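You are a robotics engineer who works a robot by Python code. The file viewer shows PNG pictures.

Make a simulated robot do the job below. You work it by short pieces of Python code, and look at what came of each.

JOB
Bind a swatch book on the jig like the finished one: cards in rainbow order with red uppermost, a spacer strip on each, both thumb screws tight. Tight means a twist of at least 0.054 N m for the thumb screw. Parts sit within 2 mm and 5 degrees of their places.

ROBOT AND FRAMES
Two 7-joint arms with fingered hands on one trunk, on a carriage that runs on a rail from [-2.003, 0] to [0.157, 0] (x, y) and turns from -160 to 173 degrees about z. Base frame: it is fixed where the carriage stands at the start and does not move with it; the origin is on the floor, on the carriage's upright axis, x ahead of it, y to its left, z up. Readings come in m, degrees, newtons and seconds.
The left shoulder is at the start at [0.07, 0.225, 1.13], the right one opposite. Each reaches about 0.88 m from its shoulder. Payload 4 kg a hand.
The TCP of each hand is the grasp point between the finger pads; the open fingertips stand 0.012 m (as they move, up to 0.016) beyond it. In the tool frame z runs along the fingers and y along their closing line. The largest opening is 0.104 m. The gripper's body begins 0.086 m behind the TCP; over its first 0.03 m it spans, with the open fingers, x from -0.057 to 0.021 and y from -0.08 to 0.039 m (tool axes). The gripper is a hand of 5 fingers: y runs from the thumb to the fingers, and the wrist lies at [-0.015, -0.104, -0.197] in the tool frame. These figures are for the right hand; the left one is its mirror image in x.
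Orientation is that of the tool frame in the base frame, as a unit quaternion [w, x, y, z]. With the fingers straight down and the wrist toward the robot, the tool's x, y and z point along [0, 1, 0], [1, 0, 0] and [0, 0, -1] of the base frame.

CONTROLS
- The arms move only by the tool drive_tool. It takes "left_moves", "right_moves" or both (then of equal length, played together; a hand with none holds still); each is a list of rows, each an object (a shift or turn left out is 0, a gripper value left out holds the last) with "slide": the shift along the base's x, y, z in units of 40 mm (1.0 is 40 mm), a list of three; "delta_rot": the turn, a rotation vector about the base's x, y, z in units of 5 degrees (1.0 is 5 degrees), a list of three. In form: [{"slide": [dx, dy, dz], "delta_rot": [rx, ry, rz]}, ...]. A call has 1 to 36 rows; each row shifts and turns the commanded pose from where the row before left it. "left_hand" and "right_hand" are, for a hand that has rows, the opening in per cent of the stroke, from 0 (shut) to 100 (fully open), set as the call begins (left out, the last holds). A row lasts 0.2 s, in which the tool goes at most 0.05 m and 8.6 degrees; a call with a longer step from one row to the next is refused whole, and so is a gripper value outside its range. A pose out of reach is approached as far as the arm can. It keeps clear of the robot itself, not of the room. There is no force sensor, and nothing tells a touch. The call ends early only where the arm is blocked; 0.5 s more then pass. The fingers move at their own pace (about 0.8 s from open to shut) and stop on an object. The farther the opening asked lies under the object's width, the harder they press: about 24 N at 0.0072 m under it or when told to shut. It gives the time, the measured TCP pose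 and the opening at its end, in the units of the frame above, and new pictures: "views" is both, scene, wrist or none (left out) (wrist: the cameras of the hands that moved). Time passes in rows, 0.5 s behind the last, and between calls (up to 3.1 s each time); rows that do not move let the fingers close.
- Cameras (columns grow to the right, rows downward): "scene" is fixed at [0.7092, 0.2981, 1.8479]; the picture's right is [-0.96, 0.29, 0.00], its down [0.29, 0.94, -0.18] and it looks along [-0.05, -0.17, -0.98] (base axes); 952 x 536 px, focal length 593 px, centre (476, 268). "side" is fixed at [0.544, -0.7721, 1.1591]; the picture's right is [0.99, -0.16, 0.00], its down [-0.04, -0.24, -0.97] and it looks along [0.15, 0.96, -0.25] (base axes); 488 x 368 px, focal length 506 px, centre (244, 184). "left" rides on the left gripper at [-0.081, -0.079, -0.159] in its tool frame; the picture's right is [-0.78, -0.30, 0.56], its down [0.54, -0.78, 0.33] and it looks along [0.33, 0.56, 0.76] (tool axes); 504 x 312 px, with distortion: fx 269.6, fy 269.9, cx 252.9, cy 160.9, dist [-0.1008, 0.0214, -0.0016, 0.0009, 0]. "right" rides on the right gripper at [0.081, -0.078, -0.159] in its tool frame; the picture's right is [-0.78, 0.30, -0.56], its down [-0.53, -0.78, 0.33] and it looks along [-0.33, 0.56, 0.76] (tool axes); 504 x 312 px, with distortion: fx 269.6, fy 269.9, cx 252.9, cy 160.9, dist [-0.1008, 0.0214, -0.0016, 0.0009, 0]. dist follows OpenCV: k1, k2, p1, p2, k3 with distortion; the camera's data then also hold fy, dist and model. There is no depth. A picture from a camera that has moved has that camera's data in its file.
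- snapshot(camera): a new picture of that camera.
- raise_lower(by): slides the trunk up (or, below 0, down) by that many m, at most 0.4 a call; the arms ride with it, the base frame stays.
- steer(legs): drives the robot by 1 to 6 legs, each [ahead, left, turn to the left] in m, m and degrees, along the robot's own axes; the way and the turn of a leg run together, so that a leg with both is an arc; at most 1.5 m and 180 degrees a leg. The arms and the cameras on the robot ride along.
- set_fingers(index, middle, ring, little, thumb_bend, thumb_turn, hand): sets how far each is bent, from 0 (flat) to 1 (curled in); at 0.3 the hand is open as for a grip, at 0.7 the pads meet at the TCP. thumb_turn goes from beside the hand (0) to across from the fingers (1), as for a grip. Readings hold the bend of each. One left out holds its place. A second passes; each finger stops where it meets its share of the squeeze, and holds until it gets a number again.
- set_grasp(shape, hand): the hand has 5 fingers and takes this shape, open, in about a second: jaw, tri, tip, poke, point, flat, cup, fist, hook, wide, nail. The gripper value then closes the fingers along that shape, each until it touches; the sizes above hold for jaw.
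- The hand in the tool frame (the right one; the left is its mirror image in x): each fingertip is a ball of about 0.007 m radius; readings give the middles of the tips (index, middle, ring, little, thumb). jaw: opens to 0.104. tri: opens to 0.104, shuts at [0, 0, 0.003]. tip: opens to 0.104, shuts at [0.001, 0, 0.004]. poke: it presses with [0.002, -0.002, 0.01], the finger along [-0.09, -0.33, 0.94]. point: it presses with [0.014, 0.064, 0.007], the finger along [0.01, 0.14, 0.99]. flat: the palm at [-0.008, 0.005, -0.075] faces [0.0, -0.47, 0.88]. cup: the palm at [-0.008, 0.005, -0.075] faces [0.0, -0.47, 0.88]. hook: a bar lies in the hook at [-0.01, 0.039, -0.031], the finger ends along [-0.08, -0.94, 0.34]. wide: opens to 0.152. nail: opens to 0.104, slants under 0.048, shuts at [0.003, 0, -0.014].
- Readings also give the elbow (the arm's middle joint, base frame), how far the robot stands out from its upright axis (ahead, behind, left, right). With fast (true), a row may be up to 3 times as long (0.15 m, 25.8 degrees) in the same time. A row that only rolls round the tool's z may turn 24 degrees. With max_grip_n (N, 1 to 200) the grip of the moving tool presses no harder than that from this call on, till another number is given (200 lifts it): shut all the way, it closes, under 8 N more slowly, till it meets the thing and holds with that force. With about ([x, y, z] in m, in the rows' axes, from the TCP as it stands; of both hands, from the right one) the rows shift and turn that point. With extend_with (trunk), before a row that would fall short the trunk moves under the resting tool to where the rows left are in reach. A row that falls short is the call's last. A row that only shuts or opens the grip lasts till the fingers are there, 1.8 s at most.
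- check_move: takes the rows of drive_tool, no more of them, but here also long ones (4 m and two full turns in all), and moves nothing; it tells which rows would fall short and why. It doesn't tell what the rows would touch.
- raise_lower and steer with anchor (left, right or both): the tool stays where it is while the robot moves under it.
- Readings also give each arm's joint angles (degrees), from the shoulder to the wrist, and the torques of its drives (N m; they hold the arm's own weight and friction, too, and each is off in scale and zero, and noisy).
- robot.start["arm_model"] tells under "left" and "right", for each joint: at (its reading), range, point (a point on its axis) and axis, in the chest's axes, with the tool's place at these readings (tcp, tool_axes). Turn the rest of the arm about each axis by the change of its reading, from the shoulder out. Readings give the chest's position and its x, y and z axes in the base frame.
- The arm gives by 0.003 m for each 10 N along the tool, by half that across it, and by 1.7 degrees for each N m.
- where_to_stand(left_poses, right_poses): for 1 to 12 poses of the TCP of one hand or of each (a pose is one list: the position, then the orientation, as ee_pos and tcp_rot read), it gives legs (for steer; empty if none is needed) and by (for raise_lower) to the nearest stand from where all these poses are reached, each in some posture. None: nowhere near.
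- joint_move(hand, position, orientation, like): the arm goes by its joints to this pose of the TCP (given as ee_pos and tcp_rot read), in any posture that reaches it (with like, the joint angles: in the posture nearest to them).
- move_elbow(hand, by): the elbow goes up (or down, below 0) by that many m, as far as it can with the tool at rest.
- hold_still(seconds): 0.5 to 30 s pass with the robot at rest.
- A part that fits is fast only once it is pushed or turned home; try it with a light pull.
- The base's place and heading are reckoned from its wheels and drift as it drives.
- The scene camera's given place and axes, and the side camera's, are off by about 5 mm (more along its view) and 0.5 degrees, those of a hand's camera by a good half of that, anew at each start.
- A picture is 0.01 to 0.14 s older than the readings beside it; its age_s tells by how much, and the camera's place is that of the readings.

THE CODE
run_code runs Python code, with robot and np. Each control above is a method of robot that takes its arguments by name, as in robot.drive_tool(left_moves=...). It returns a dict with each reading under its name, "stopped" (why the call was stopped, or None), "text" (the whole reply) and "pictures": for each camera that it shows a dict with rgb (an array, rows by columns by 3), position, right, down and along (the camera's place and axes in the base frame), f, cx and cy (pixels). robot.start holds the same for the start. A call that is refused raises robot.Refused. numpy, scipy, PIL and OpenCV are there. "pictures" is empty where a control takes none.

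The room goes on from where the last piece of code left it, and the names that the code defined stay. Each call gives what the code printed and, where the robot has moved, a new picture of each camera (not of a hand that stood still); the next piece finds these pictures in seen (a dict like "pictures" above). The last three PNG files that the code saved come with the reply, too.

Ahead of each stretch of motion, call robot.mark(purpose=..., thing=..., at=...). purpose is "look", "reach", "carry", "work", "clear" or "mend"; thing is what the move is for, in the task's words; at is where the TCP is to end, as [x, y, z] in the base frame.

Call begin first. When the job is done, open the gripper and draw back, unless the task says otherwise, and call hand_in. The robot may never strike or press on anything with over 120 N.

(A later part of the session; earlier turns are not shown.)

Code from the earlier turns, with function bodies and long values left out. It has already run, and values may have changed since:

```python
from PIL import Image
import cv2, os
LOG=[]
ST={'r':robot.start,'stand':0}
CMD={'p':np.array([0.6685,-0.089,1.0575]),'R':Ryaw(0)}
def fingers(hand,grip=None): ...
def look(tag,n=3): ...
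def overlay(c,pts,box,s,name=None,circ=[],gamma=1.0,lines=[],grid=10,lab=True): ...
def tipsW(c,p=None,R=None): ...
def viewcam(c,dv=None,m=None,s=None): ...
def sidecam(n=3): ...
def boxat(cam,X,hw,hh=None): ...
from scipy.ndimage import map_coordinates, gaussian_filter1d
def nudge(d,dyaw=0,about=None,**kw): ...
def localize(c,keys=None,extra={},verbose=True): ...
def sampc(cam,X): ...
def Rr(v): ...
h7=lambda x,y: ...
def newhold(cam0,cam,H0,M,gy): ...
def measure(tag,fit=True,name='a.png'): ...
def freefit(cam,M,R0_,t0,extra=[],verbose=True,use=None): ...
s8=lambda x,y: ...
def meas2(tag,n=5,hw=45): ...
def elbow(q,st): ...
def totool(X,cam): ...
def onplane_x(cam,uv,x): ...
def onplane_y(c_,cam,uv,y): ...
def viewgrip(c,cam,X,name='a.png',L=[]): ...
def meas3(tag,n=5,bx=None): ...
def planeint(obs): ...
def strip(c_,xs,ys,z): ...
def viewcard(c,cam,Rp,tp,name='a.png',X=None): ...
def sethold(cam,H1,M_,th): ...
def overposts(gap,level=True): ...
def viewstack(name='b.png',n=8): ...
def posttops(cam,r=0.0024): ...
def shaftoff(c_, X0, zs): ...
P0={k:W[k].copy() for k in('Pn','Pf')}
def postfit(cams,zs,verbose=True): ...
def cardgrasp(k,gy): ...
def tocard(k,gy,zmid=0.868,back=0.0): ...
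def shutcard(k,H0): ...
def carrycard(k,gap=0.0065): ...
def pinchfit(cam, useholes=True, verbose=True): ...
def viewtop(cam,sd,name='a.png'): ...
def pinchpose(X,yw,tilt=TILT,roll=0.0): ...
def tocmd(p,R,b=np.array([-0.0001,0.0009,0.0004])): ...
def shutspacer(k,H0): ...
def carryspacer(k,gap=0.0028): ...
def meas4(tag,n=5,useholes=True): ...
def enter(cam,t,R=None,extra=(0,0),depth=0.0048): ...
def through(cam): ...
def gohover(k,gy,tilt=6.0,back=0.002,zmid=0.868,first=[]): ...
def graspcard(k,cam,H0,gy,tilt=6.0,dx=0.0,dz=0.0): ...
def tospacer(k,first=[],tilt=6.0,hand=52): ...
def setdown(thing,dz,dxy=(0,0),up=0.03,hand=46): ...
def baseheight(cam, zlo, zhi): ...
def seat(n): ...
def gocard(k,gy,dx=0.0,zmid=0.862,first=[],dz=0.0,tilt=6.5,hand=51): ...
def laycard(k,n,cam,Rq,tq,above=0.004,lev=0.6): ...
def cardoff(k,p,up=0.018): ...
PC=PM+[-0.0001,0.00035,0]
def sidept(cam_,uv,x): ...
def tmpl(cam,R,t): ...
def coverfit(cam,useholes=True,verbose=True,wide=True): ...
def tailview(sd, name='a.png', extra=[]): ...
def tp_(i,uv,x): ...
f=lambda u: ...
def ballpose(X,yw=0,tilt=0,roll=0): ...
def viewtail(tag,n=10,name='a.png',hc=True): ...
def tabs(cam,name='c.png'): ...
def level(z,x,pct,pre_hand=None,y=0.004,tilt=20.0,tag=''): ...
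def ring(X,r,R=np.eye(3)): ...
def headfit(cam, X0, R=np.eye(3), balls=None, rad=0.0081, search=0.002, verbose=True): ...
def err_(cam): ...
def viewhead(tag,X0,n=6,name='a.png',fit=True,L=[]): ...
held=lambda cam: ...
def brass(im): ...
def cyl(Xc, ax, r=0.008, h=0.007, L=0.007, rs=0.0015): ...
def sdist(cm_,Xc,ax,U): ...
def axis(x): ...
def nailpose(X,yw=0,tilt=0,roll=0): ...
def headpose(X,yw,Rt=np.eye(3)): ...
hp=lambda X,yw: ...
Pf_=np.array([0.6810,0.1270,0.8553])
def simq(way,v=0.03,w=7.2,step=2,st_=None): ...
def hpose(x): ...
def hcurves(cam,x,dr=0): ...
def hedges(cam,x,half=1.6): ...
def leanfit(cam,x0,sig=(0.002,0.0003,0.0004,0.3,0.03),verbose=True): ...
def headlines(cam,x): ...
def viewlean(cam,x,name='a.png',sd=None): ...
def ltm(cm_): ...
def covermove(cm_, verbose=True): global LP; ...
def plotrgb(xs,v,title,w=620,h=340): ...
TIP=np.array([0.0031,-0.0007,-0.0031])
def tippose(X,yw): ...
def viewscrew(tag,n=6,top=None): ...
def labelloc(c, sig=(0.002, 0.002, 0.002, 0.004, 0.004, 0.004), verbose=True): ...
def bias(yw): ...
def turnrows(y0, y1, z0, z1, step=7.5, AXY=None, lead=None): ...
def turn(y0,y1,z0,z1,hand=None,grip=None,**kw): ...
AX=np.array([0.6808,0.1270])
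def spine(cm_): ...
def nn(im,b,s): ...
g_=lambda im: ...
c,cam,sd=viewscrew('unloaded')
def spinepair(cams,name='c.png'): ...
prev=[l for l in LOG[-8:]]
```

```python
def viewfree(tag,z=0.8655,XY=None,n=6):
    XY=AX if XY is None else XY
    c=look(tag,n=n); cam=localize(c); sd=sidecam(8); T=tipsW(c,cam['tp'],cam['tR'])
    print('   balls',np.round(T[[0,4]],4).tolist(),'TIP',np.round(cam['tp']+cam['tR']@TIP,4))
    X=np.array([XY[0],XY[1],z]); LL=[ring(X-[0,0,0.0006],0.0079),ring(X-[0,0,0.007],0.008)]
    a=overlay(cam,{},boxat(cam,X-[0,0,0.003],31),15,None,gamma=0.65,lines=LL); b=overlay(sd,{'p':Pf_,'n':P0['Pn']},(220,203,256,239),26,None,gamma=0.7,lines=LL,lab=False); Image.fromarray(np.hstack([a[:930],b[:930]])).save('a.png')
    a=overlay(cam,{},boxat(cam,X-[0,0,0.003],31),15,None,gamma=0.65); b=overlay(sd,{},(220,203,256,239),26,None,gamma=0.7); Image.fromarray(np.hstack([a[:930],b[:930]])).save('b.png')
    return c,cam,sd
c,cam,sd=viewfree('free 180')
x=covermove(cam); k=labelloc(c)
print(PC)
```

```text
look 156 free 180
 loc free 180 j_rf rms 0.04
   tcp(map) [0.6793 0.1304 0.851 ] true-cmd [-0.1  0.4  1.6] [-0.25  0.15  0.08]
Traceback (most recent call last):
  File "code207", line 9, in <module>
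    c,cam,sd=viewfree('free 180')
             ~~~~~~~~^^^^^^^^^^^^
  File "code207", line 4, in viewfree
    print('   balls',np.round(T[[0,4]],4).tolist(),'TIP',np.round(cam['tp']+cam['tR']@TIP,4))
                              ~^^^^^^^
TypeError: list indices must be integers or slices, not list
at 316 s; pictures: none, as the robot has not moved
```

```python
def viewfree(tag,z=0.8655,XY=None,n=6):
    XY=AX if XY is None else XY
    c=look(tag,n=n); cam=localize(c); sd=sidecam(8); T=np.array(tipsW(c,cam['tp'],cam['tR']))
    print('   balls',np.round(T[[0,4]],4).tolist(),'TIP',np.round(cam['tp']+cam['tR']@TIP,4))
    X=np.array([XY[0],XY[1],z]); LL=[ring(X-[0,0,0.0006],0.0079),ring(X-[0,0,0.007],0.008)]
    a=overlay(cam,{},boxat(cam,X-[0,0,0.003],31),15,None,gamma=0.65,lines=LL); b=overlay(sd,{'p':Pf_,'n':P0['Pn']},(220,203,256,239),26,None,gamma=0.7,lines=LL,lab=False); Image.fromarray(np.hstack([a[:930],b[:930]])).save('a.png')
    a=overlay(cam,{},boxat(cam,X-[0,0,0.003],31),15,None,gamma=0.65); b=overlay(sd,{},(220,203,256,239),26,None,gamma=0.7); Image.fromarray(np.hstack([a[:930],b[:930]])).save('b.png')
    return c,cam,sd
c,cam,sd=viewfree('free 180')
x=covermove(cam); k=labelloc(c)
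print(PC)
```

```text
look 157 free 180
 loc free 180 j_rf rms 0.04
   tcp(map) [0.6793 0.1304 0.851 ] true-cmd [-0.1  0.4  1.6] [-0.25  0.15  0.08]
   balls [[0.6594, 0.1284, 0.8637], [0.6998, 0.1274, 0.8661]] TIP [0.68   0.1273 0.8541]
   cover moved [-1.14 -0.71] yaw -0.02 n 7776 cost/n 0.06
   by label: tcp [0.6803 0.1311 0.8507] tip [0.681  0.128  0.8538] rot [-0.18  0.17  0.06] n 7776 jig px {'j_rf': [0.17, -1.98]}
[0.668  0.1272 0.8553]
at 316 s; pictures: a.png, b.png
```

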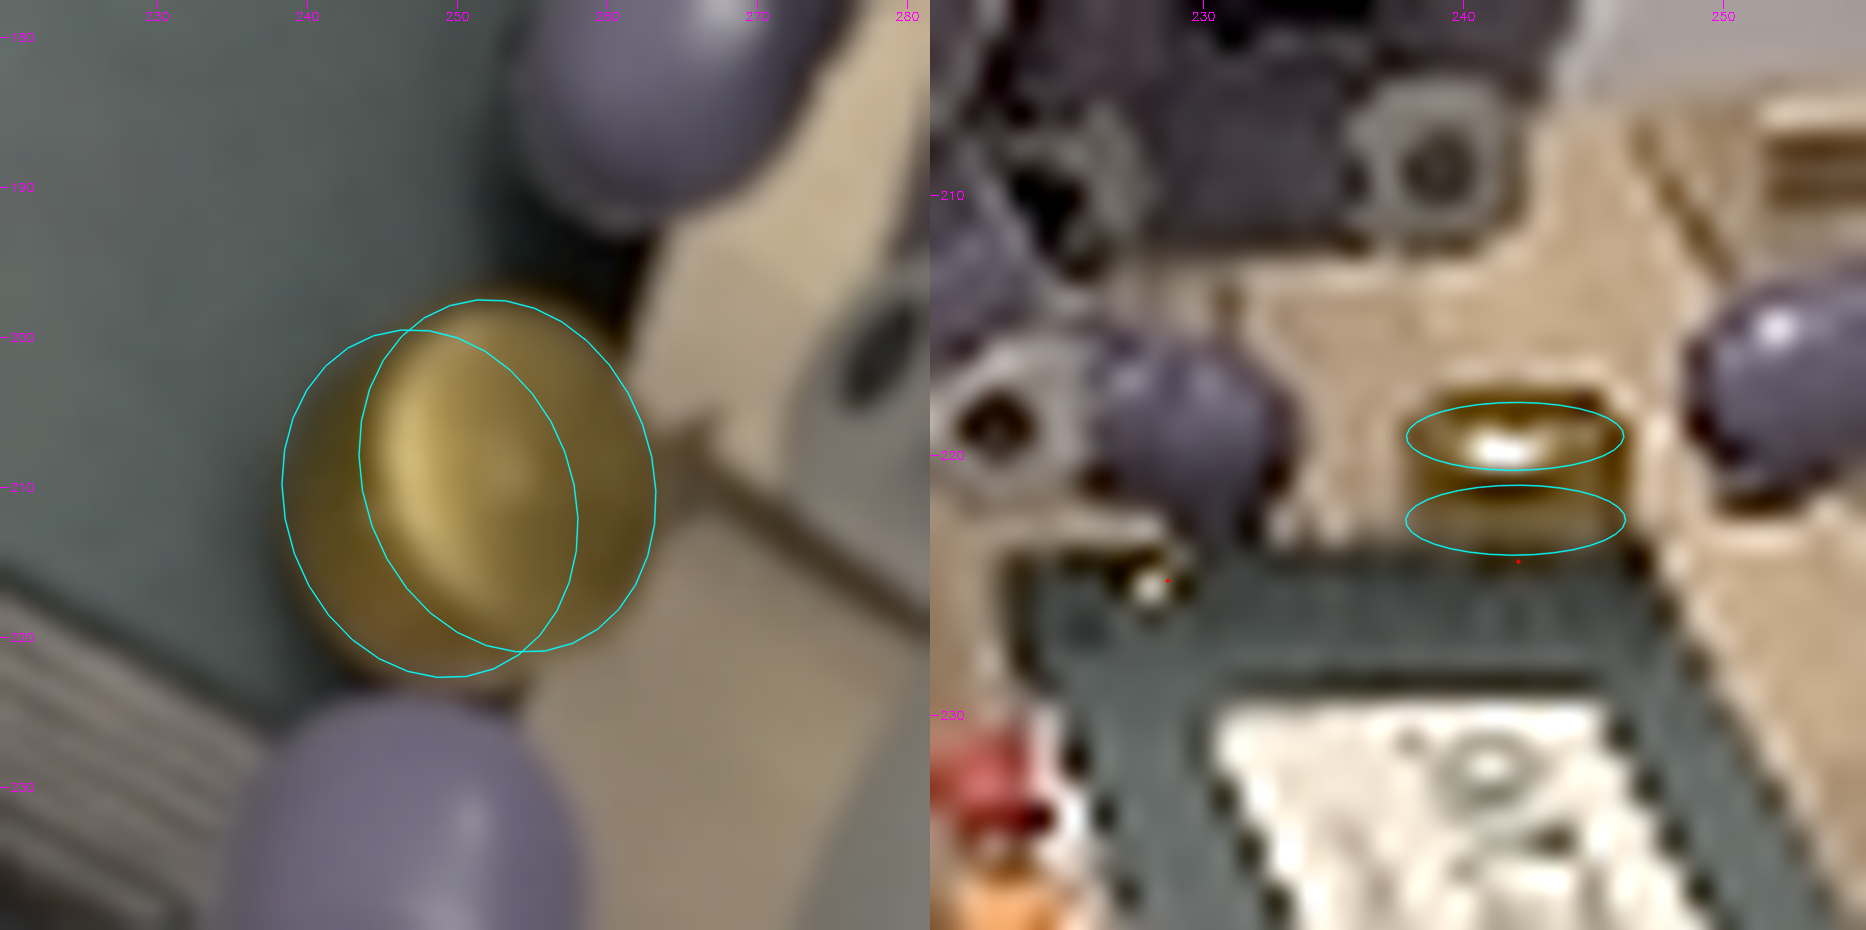

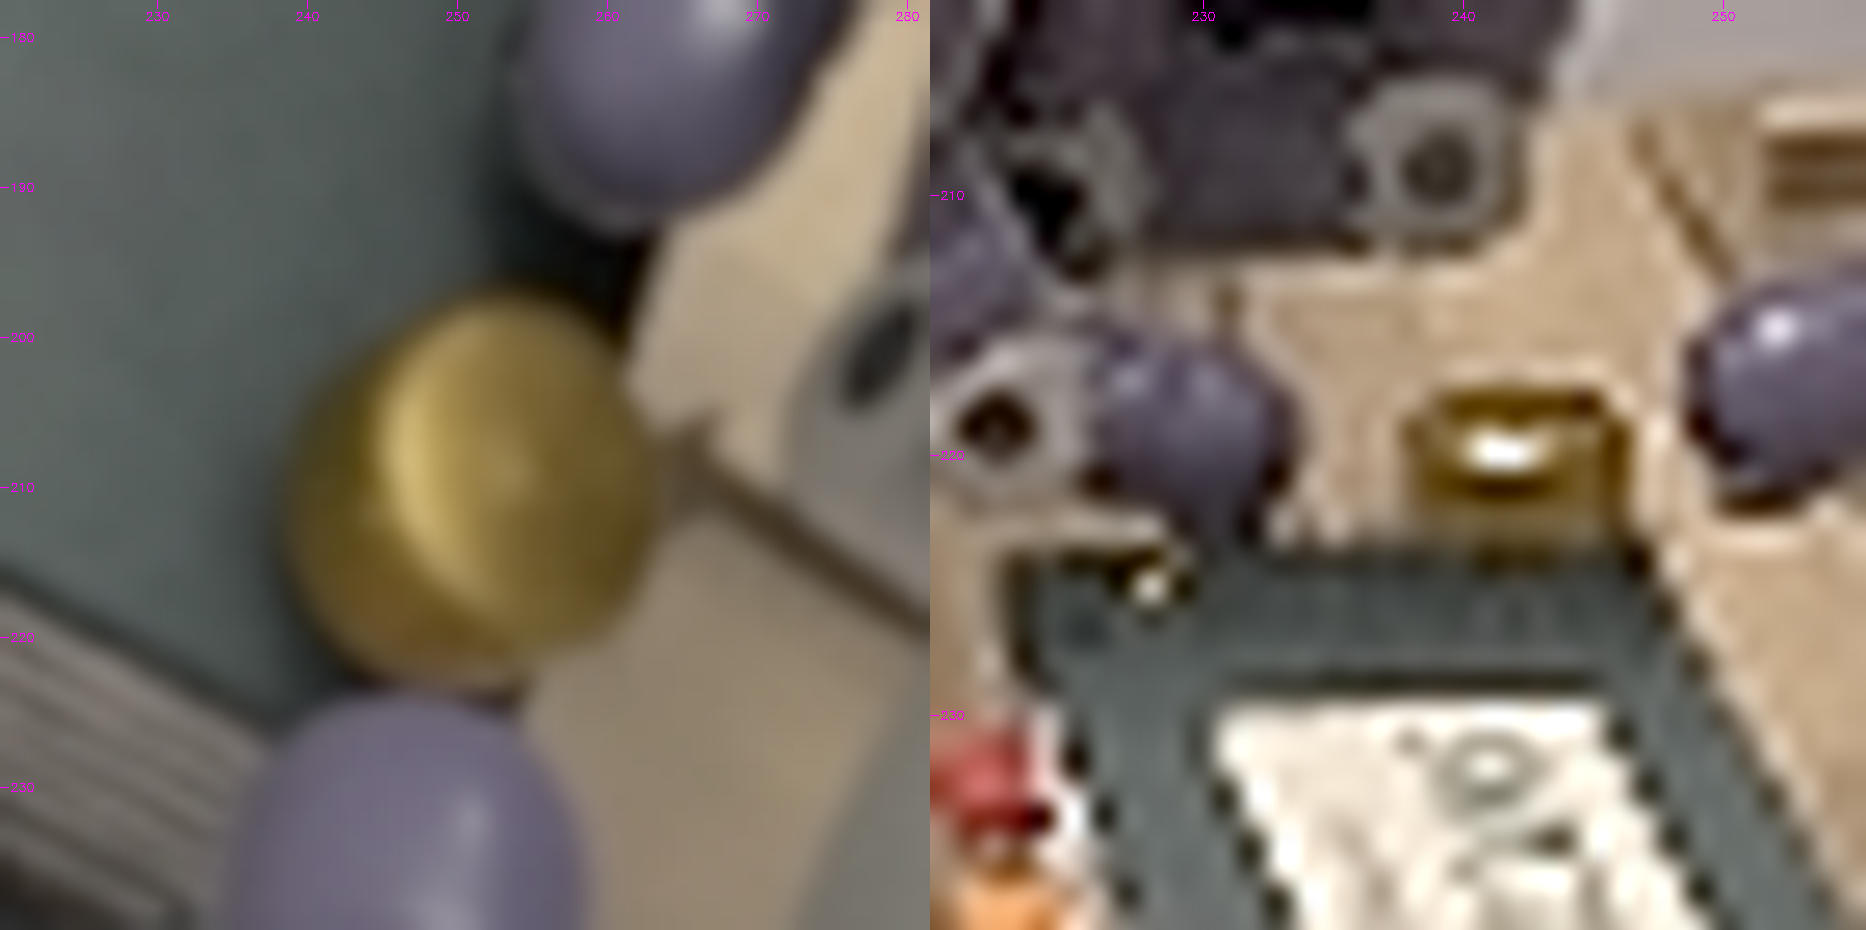

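```python
FREE=[(len(LOG)-1,c)]
robot.mark(purpose='work',thing='first thumb screw',at=[0.681,0.124,0.850])
r=fingers(0,8)
c,cam,sd=viewfree('regrip 2')
```

```text
t 317.1 stop None p [0.6796 0.1304 0.8513] yaw -179.84 tilt -0.16 0.32 w 0.0102 q [51.6, 60.5, -66.6, 87.7, 108.2, -89.5, -107.7] chest [0.1563, -0.0003, 1.2246]
   tips [[0.0032, 0.0121, -0.0131], [-0.0094, -0.0038, -0.0524], [-0.0256, -0.0069, -0.0602], [-0.0356, -0.0074, -0.068], [0.0025, -0.0152, -0.0148]] [0.74, 0.97, 0.98, 1.0, 0.5, 1.0]
look 158 regrip 2
 loc regrip 2 j_rf rms 0.03
   tcp(map) [0.679  0.1305 0.8507] true-cmd [-0.4  0.5  1.3] [-0.16  0.17  0.05]
   balls [[0.6669, 0.1273, 0.8639], [0.6942, 0.128, 0.8655]] TIP [0.6797 0.1274 0.8538]
at 317 s; pictures: scene, right, side, a.png, b.png
```

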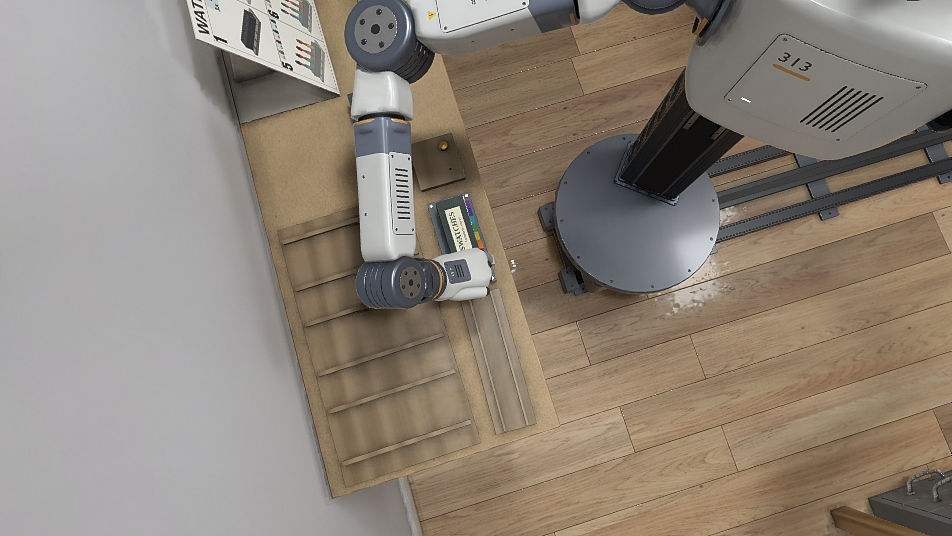

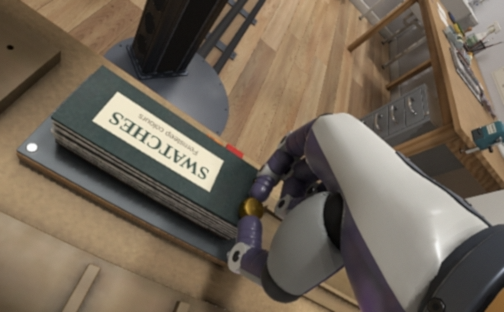

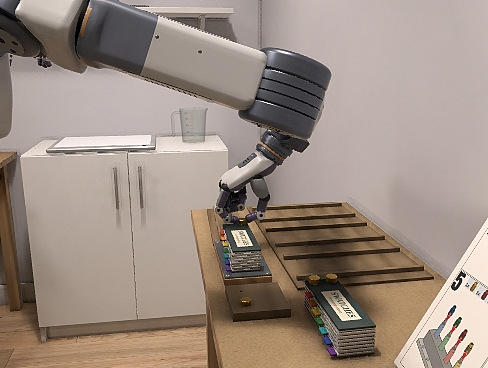

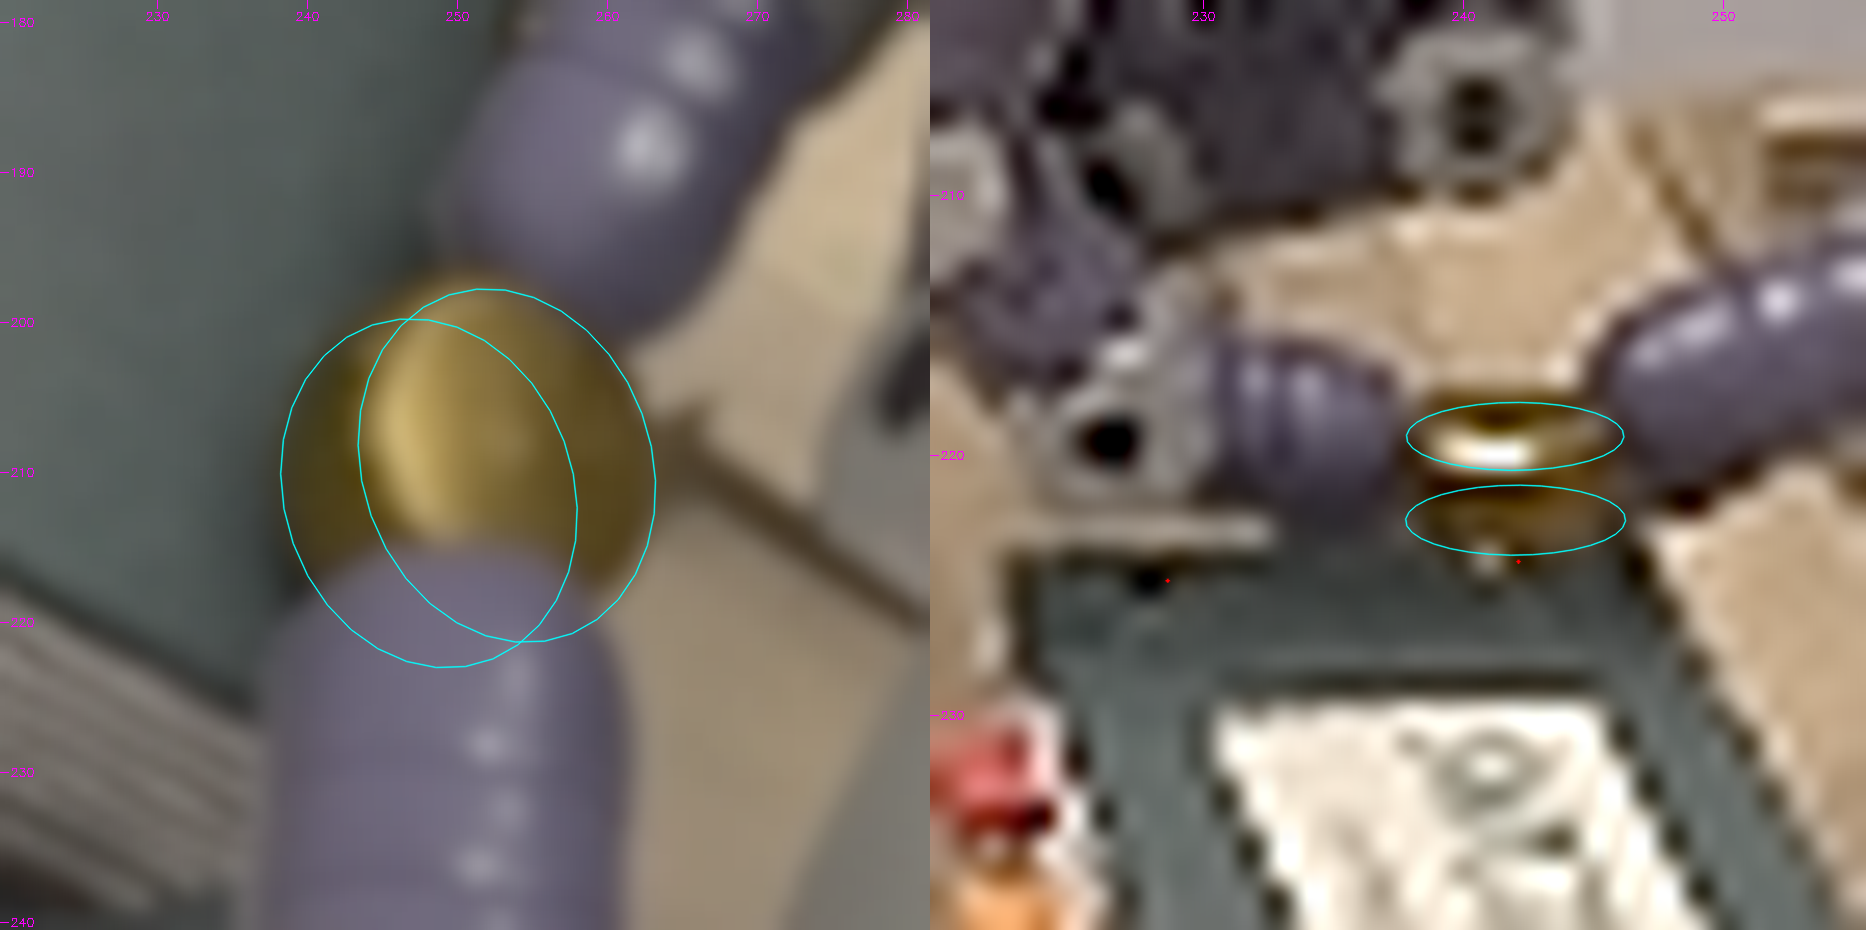

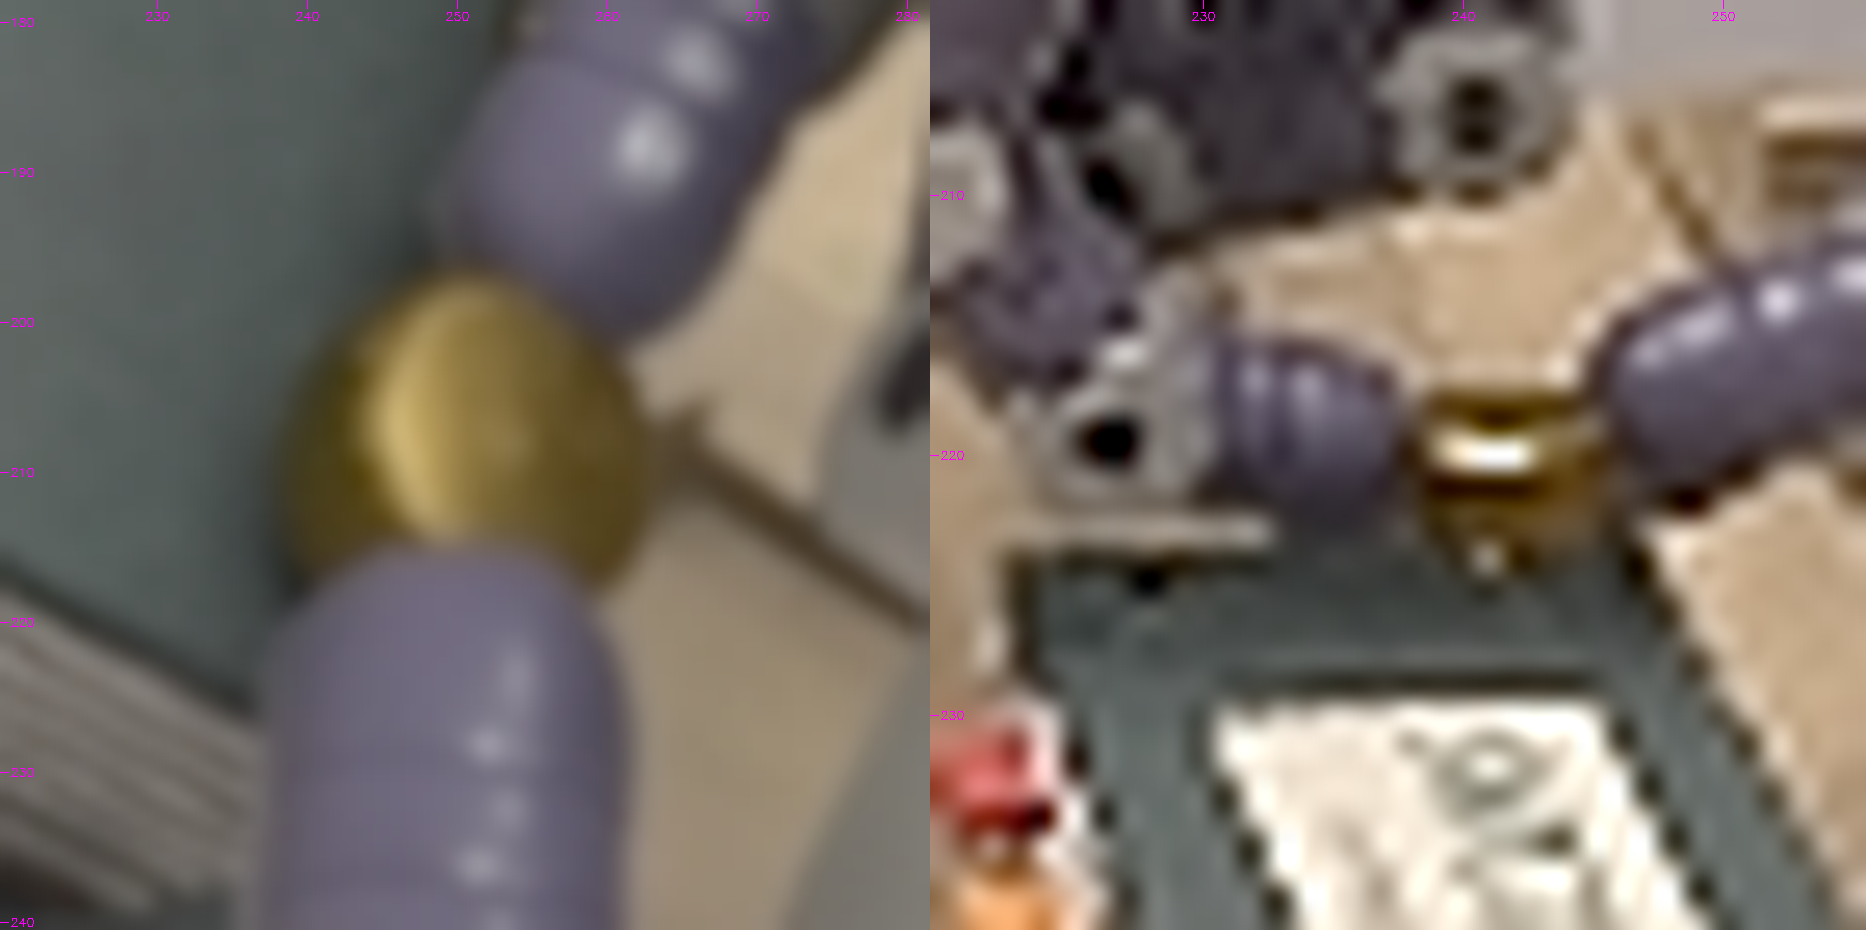

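```python
r=turn(180,-20,0.8530,0.8524,step=9)
c,cam,sd=viewfree('stroke 2 end',z=0.865)
print(np.round(1000*np.array(c['r']['right_fingertips']),1)[[0,4]].tolist())
spinepair([viewcam(LOG[151]),viewcam(LOG[155]),cam])
```

```text
t 322.6 stop None p [0.6808 0.123  0.8515] yaw -19.95 tilt -0.17 0.44 w 0.0102 q [34.1, 56.2, -59.0, 122.4, 25.9, -111.8, 123.1] chest [0.1565, -0.0003, 1.2243]
   rows 24 meas-cmd mm [ 0.7025 -0.5475  2.5   ] [8.22, 6.72, 6.83, 1.53, -0.66, -0.27, -0.02]
look 159 stroke 2 end
 loc stroke 2 end j_lf j_ln j_rn rms 0.16
   tcp(map) [0.6806 0.1233 0.851 ] true-cmd [ 0.5 -0.3  2. ] [ 0.23 -0.24 -0.11]
   balls [[0.693, 0.1221, 0.8641], [0.6681, 0.131, 0.8664]] TIP [0.681  0.1264 0.8541]
[[3.2, 12.1, -13.1], [3.0, -14.3, -15.5]]
at 323 s; pictures: scene, right, side, a.png, b.png, c.png
```

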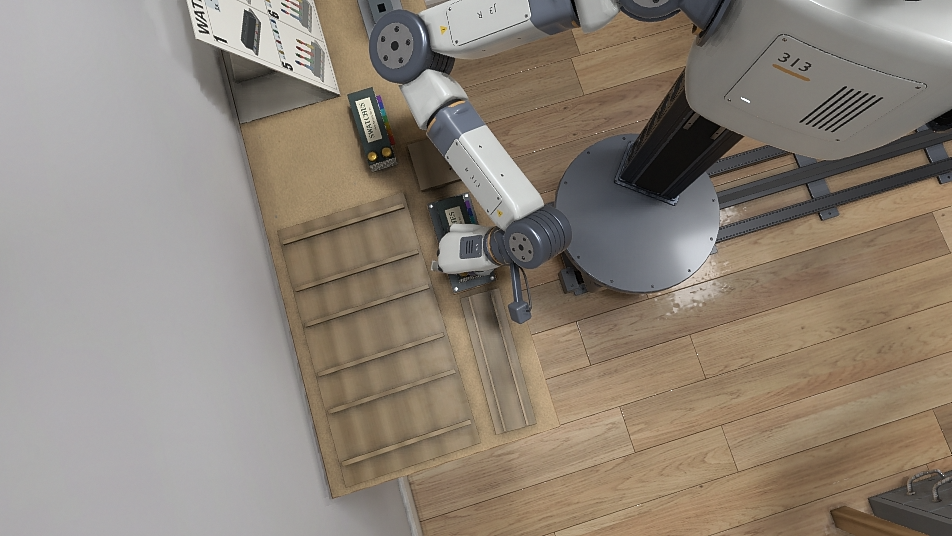

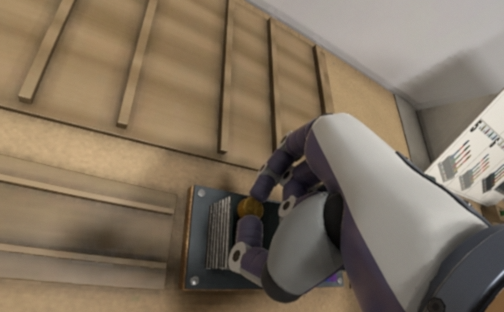

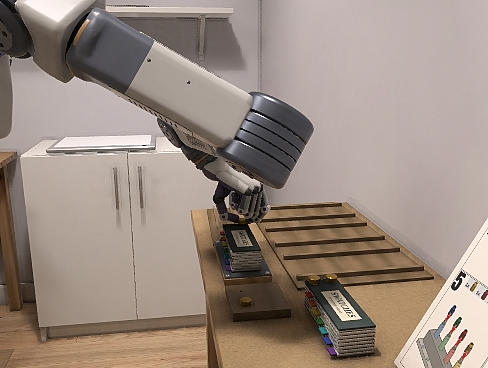

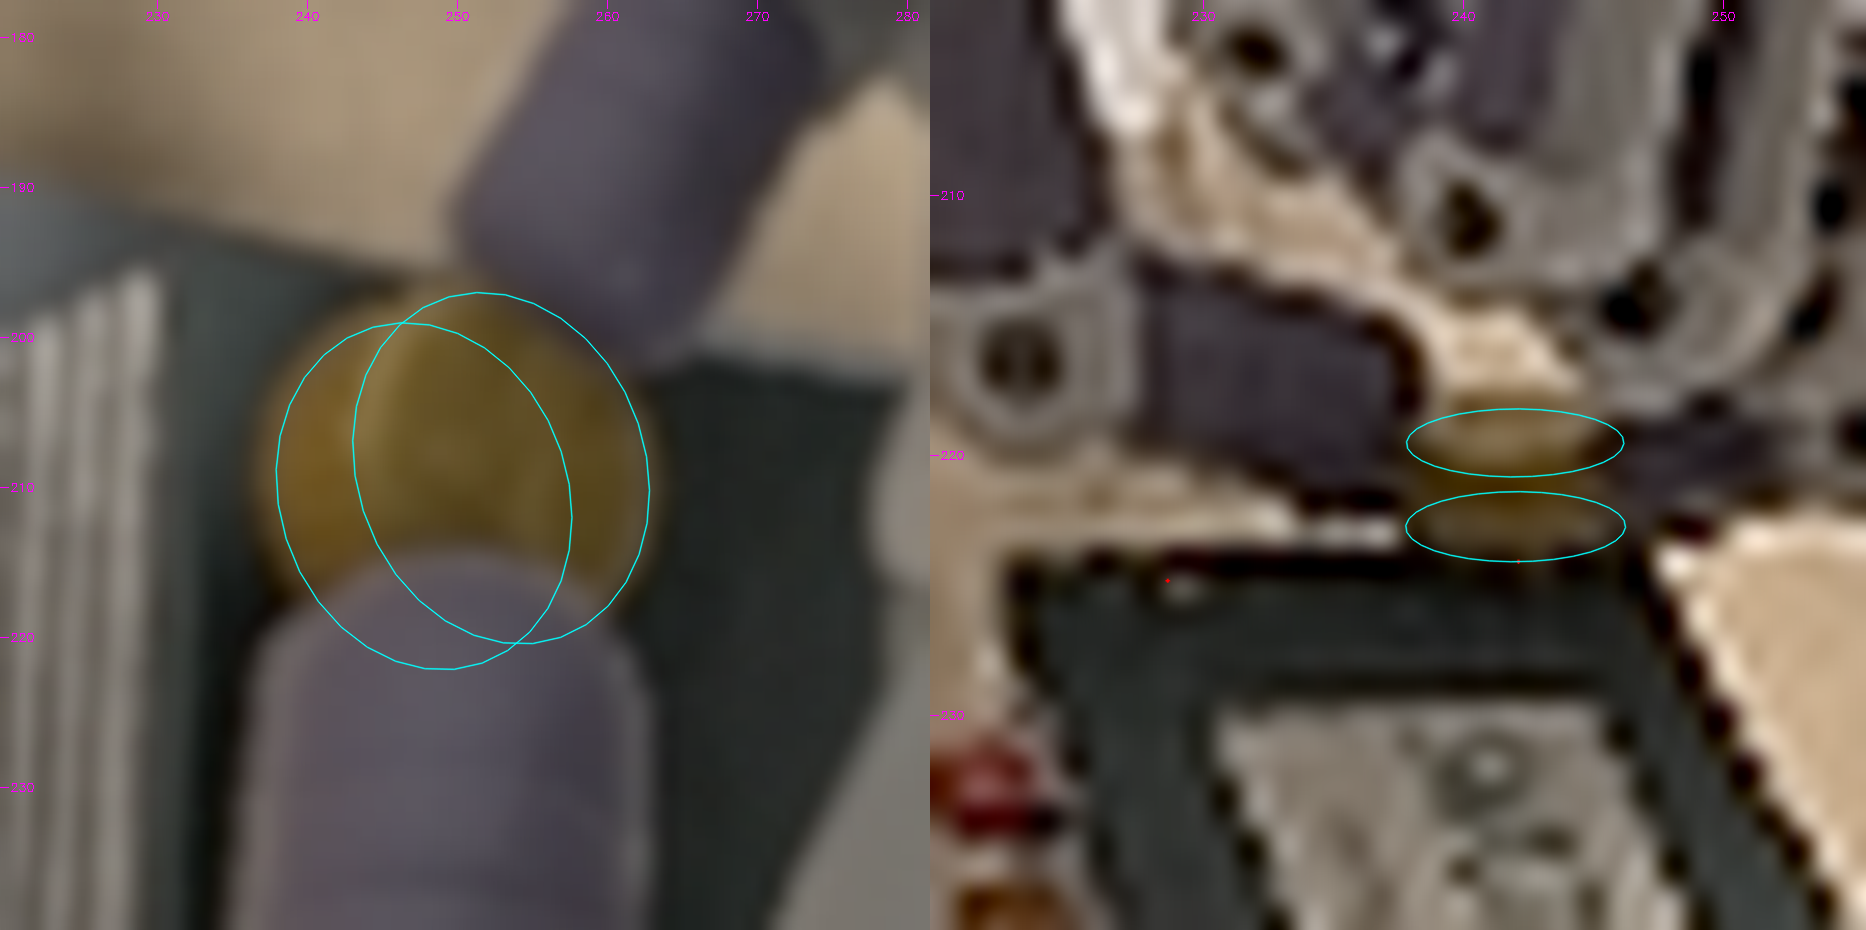

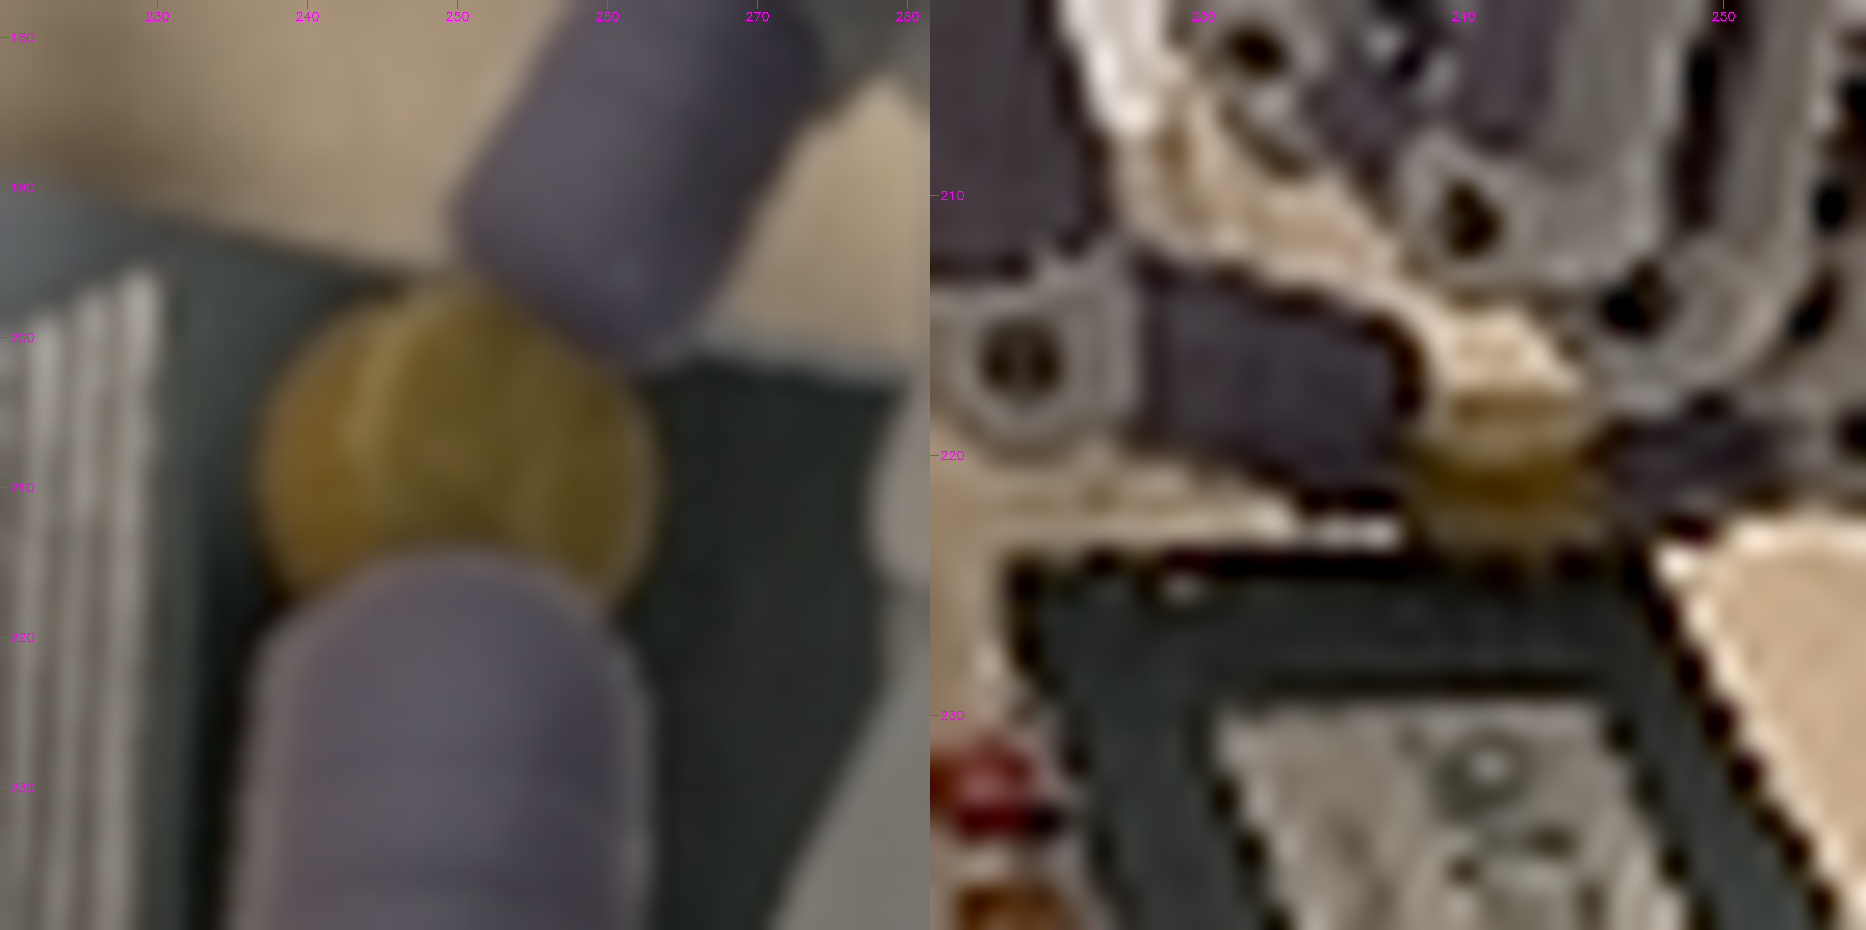

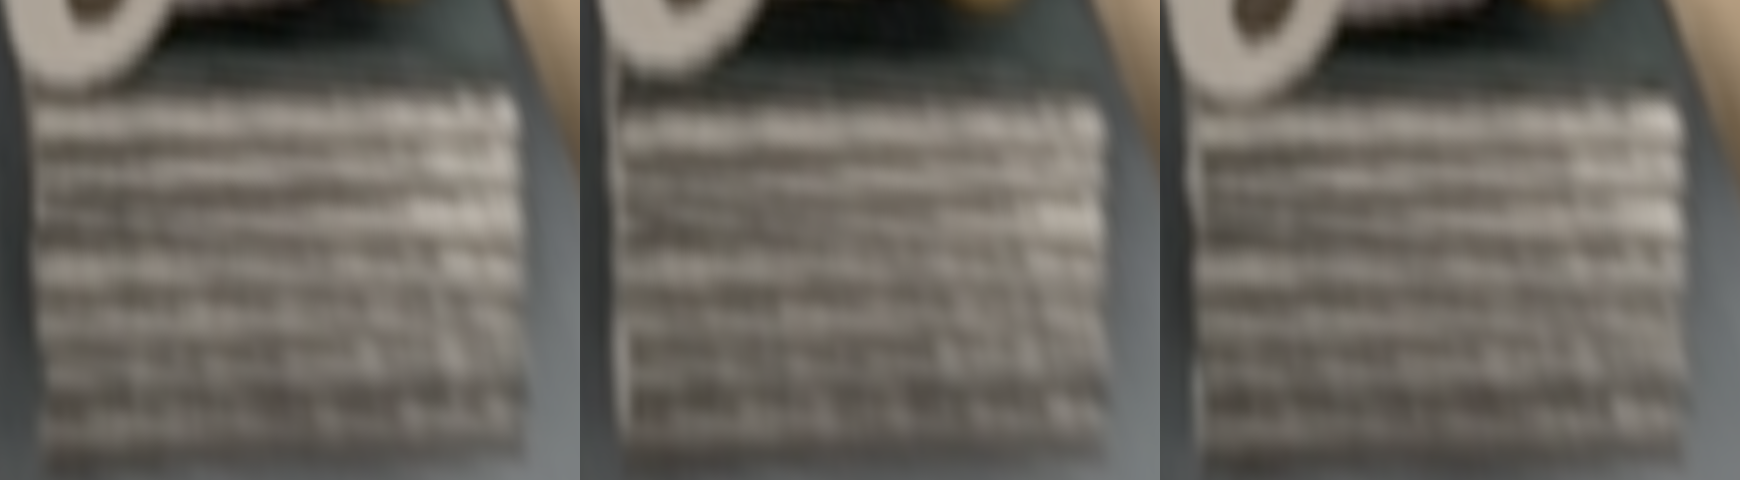

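```python
def silh(cam,XY,z,verbose=True):
    # far edge of the top face and near (lower) edge of the wall, as heights of a 8.1 mm circle about XY
    sampc(cam,np.zeros((1,3))); d=np.array([XY[0],XY[1],0])-cam['position']*[1,1,0]; a0=np.arctan2(d[1],d[0]); out=[]
    for nm,ac,zc in(('far',a0,z-0.0006),('low',a0+np.pi,z-0.0075)):
        offs=np.radians(np.arange(-50,51,10)); res=[]
        for o in offs:
            a=ac+o; zz=zc+np.arange(-0.005,0.005,0.00005); P=np.c_[np.full(len(zz),XY[0]+0.0081*np.cos(a)),np.full(len(zz),XY[1]+0.0081*np.sin(a)),zz]; v=sampc(cam,P); f=v[:,0]-v[:,2]
            g=gaussian_filter1d(f,6,order=1,mode='nearest')*(-1 if nm=='far' else 1); g=g*np.exp(-((zz-zc)/0.005)**2); w=np.clip(g-0.7*g.max(),0,None); res.append((w*zz).sum()/max(w.sum(),1e-9))
        out.append(np.array(res))
        if verbose: print('   ',nm,np.round(1000*out[-1]-855,1))
    return out
for i in (149,150,151,152,153,155,157,158,159):
    print(i,LOG[i]['tag'],np.round(viewcam(LOG[i])['tp'],4)); silh(viewcam(LOG[i]),AX,0.8658)
```

```text
149 scr1 entered [0.6796 0.1304 0.8515]
    far [11.1 10.7 10.7 10.2  9.4  8.3  7.6  8.3  8.6  8.5  8.6]
    low [   4.5    4.2    4.4    4.2    4.1    3.9    3.7    3.2    2.3 -855.  -855. ]
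150 scr1 yaw 90 [0.685  0.128  0.8517]
    far [9.1 9.3 9.3 9.4 8.6 8.  8.5 9.2 8.8 8.6 8.8]
    low [ 5.6  5.9  5.8  5.5  5.2  4.9  4.7  4.3  3.4 -1.3  6.6]
151 scr1 yaw -20 [0.6806 0.1229 0.851 ]
    far [11.  11.  10.6 10.6 10.5 10.4 10.1  9.2  8.6  8.4  8.4]
    low [3.4 3.4 3.5 3.4 3.2 3.2 2.9 2.6 1.5 6.3 2.9]
152 scr1 pull [0.6804 0.1236 0.8524]
    far [10.6 10.5 10.4 10.4 10.1 10.1 10.1  9.3  8.6  8.3  8.2]
    low [   2.9    3.1    3.     3.     2.9    2.8    2.6    1.9    1.3 -855.     5.3]
153 scr1 pull 2 [0.6796 0.1237 0.8548]
    far [10.6 10.1  9.8  9.5  9.4  8.9  8.3  7.5  7.   6.9  7. ]
    low [ 3.2  3.1  2.8  2.5  2.2  1.9  1.5  1.2  0.1 -1.1  7.9]
155 unloaded [0.6813 0.1235 0.854 ]
    far [10.3  9.7  9.3  9.5  9.7  9.8 10.   9.9  9.3  8.9  8.9]
    low [   1.6    1.9    2.2    2.4    2.6    2.7    2.6    1.8   -0.4    8.1 -855. ]
157 free 180 [0.6793 0.1304 0.851 ]
    far [ 7.8 10.2 10.3  9.7  9.6  8.9  8.3  8.7  9.5 10.3 10. ]
    low [3.7 3.9 3.8 3.9 3.8 3.5 3.4 3.3 3.2 2.8 2.4]
158 regrip 2 [0.679  0.1305 0.8507]
    far [12.3 10.6  9.6  9.5  9.2  8.7  8.4  8.8  9.2  9.1  9.3]
    low [   3.8    3.7    3.5    3.6    3.7    3.7    3.6    3.1 -855.     4.2    8.2]
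159 stroke 2 end [0.6806 0.1233 0.851 ]
    far [9.8 9.7 9.5 9.6 9.6 9.5 9.3 8.8 8.3 8.1 8.3]
    low [   1.7    2.1    2.3    2.2    2.3    2.3    2.3    1.9   -0.1 -855.     7.2]
at 323 s; pictures: none, as the robot has not moved
```

```python
robot.mark(purpose='work',thing='first thumb screw',at=[0.680,0.130,0.850])
r=turn(-20,180,0.8535,0.8528,hand=24,step=16,lead=[0.8533,0.8535])
c,cam,sd=viewfree('free 180 b',z=0.865); x=covermove(cam); k=labelloc(c); silh(cam,AX,0.8655); silh(k,AX,0.8655)
k0=labelloc(LOG[157]); silh(k0,AX,0.8655)
SD={'b':sd}
```

```text
t 327.0 stop None p [0.6805 0.1296 0.8517] yaw -179.84 tilt -0.08 0.24 w 0.0258 q [53.8, 60.9, -69.6, 87.8, 109.3, -88.4, -108.1] chest [0.156, 0.0003, 1.2228]
   rows 16 meas-cmd mm [ 1.1 -0.4  2.3] [9.25, 5.47, 8.48, 1.2, 0.75, -0.25, 0.1]
look 160 free 180 b
 loc free 180 b j_rf rms 0.02
   tcp(map) [0.6798 0.1305 0.851 ] true-cmd [0.4 0.5 1.6] [-0.11  0.12  0.1 ]
   balls [[0.6594, 0.129, 0.8646], [0.701, 0.1289, 0.8656]] TIP [0.6805 0.1274 0.8541]
   cover moved [-1.55 -0.84] yaw -0.11 n 7776 cost/n 0.11
   by label: tcp [0.6808 0.1314 0.85  ] tip [0.6815 0.1283 0.8531] rot [-0.13  0.11  0.21] n 7776 jig px {'j_rf': [0.23, -2.79]}
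    far [10.  10.7 10.4 10.2  9.8  9.1  8.4  9.2  9.7 10.3 10.4]
    low [4.4 4.7 4.4 4.4 4.  3.8 3.8 3.6 3.4 3.1 2.6]
    far [11.  10.4 10.   9.3  8.2  7.5  7.9  8.4  8.6  8.3  7.9]
    low [3.9 5.1 5.  4.4 4.  3.3 2.8 2.5 2.1 1.5 0.8]
   by label: tcp [0.6803 0.1311 0.8507] tip [0.681  0.128  0.8538] rot [-0.18  0.17  0.06] n 7776 jig px {'j_rf': [0.17, -1.98]}
    far [10.7 10.6  9.8  9.4  8.5  7.7  7.9  8.4  9.   8.5  8.1]
    low [5.3 4.4 4.3 3.9 3.7 3.3 2.8 2.4 2.  1.6 0.9]
at 327 s; pictures: scene, right, side, a.png, b.png
```

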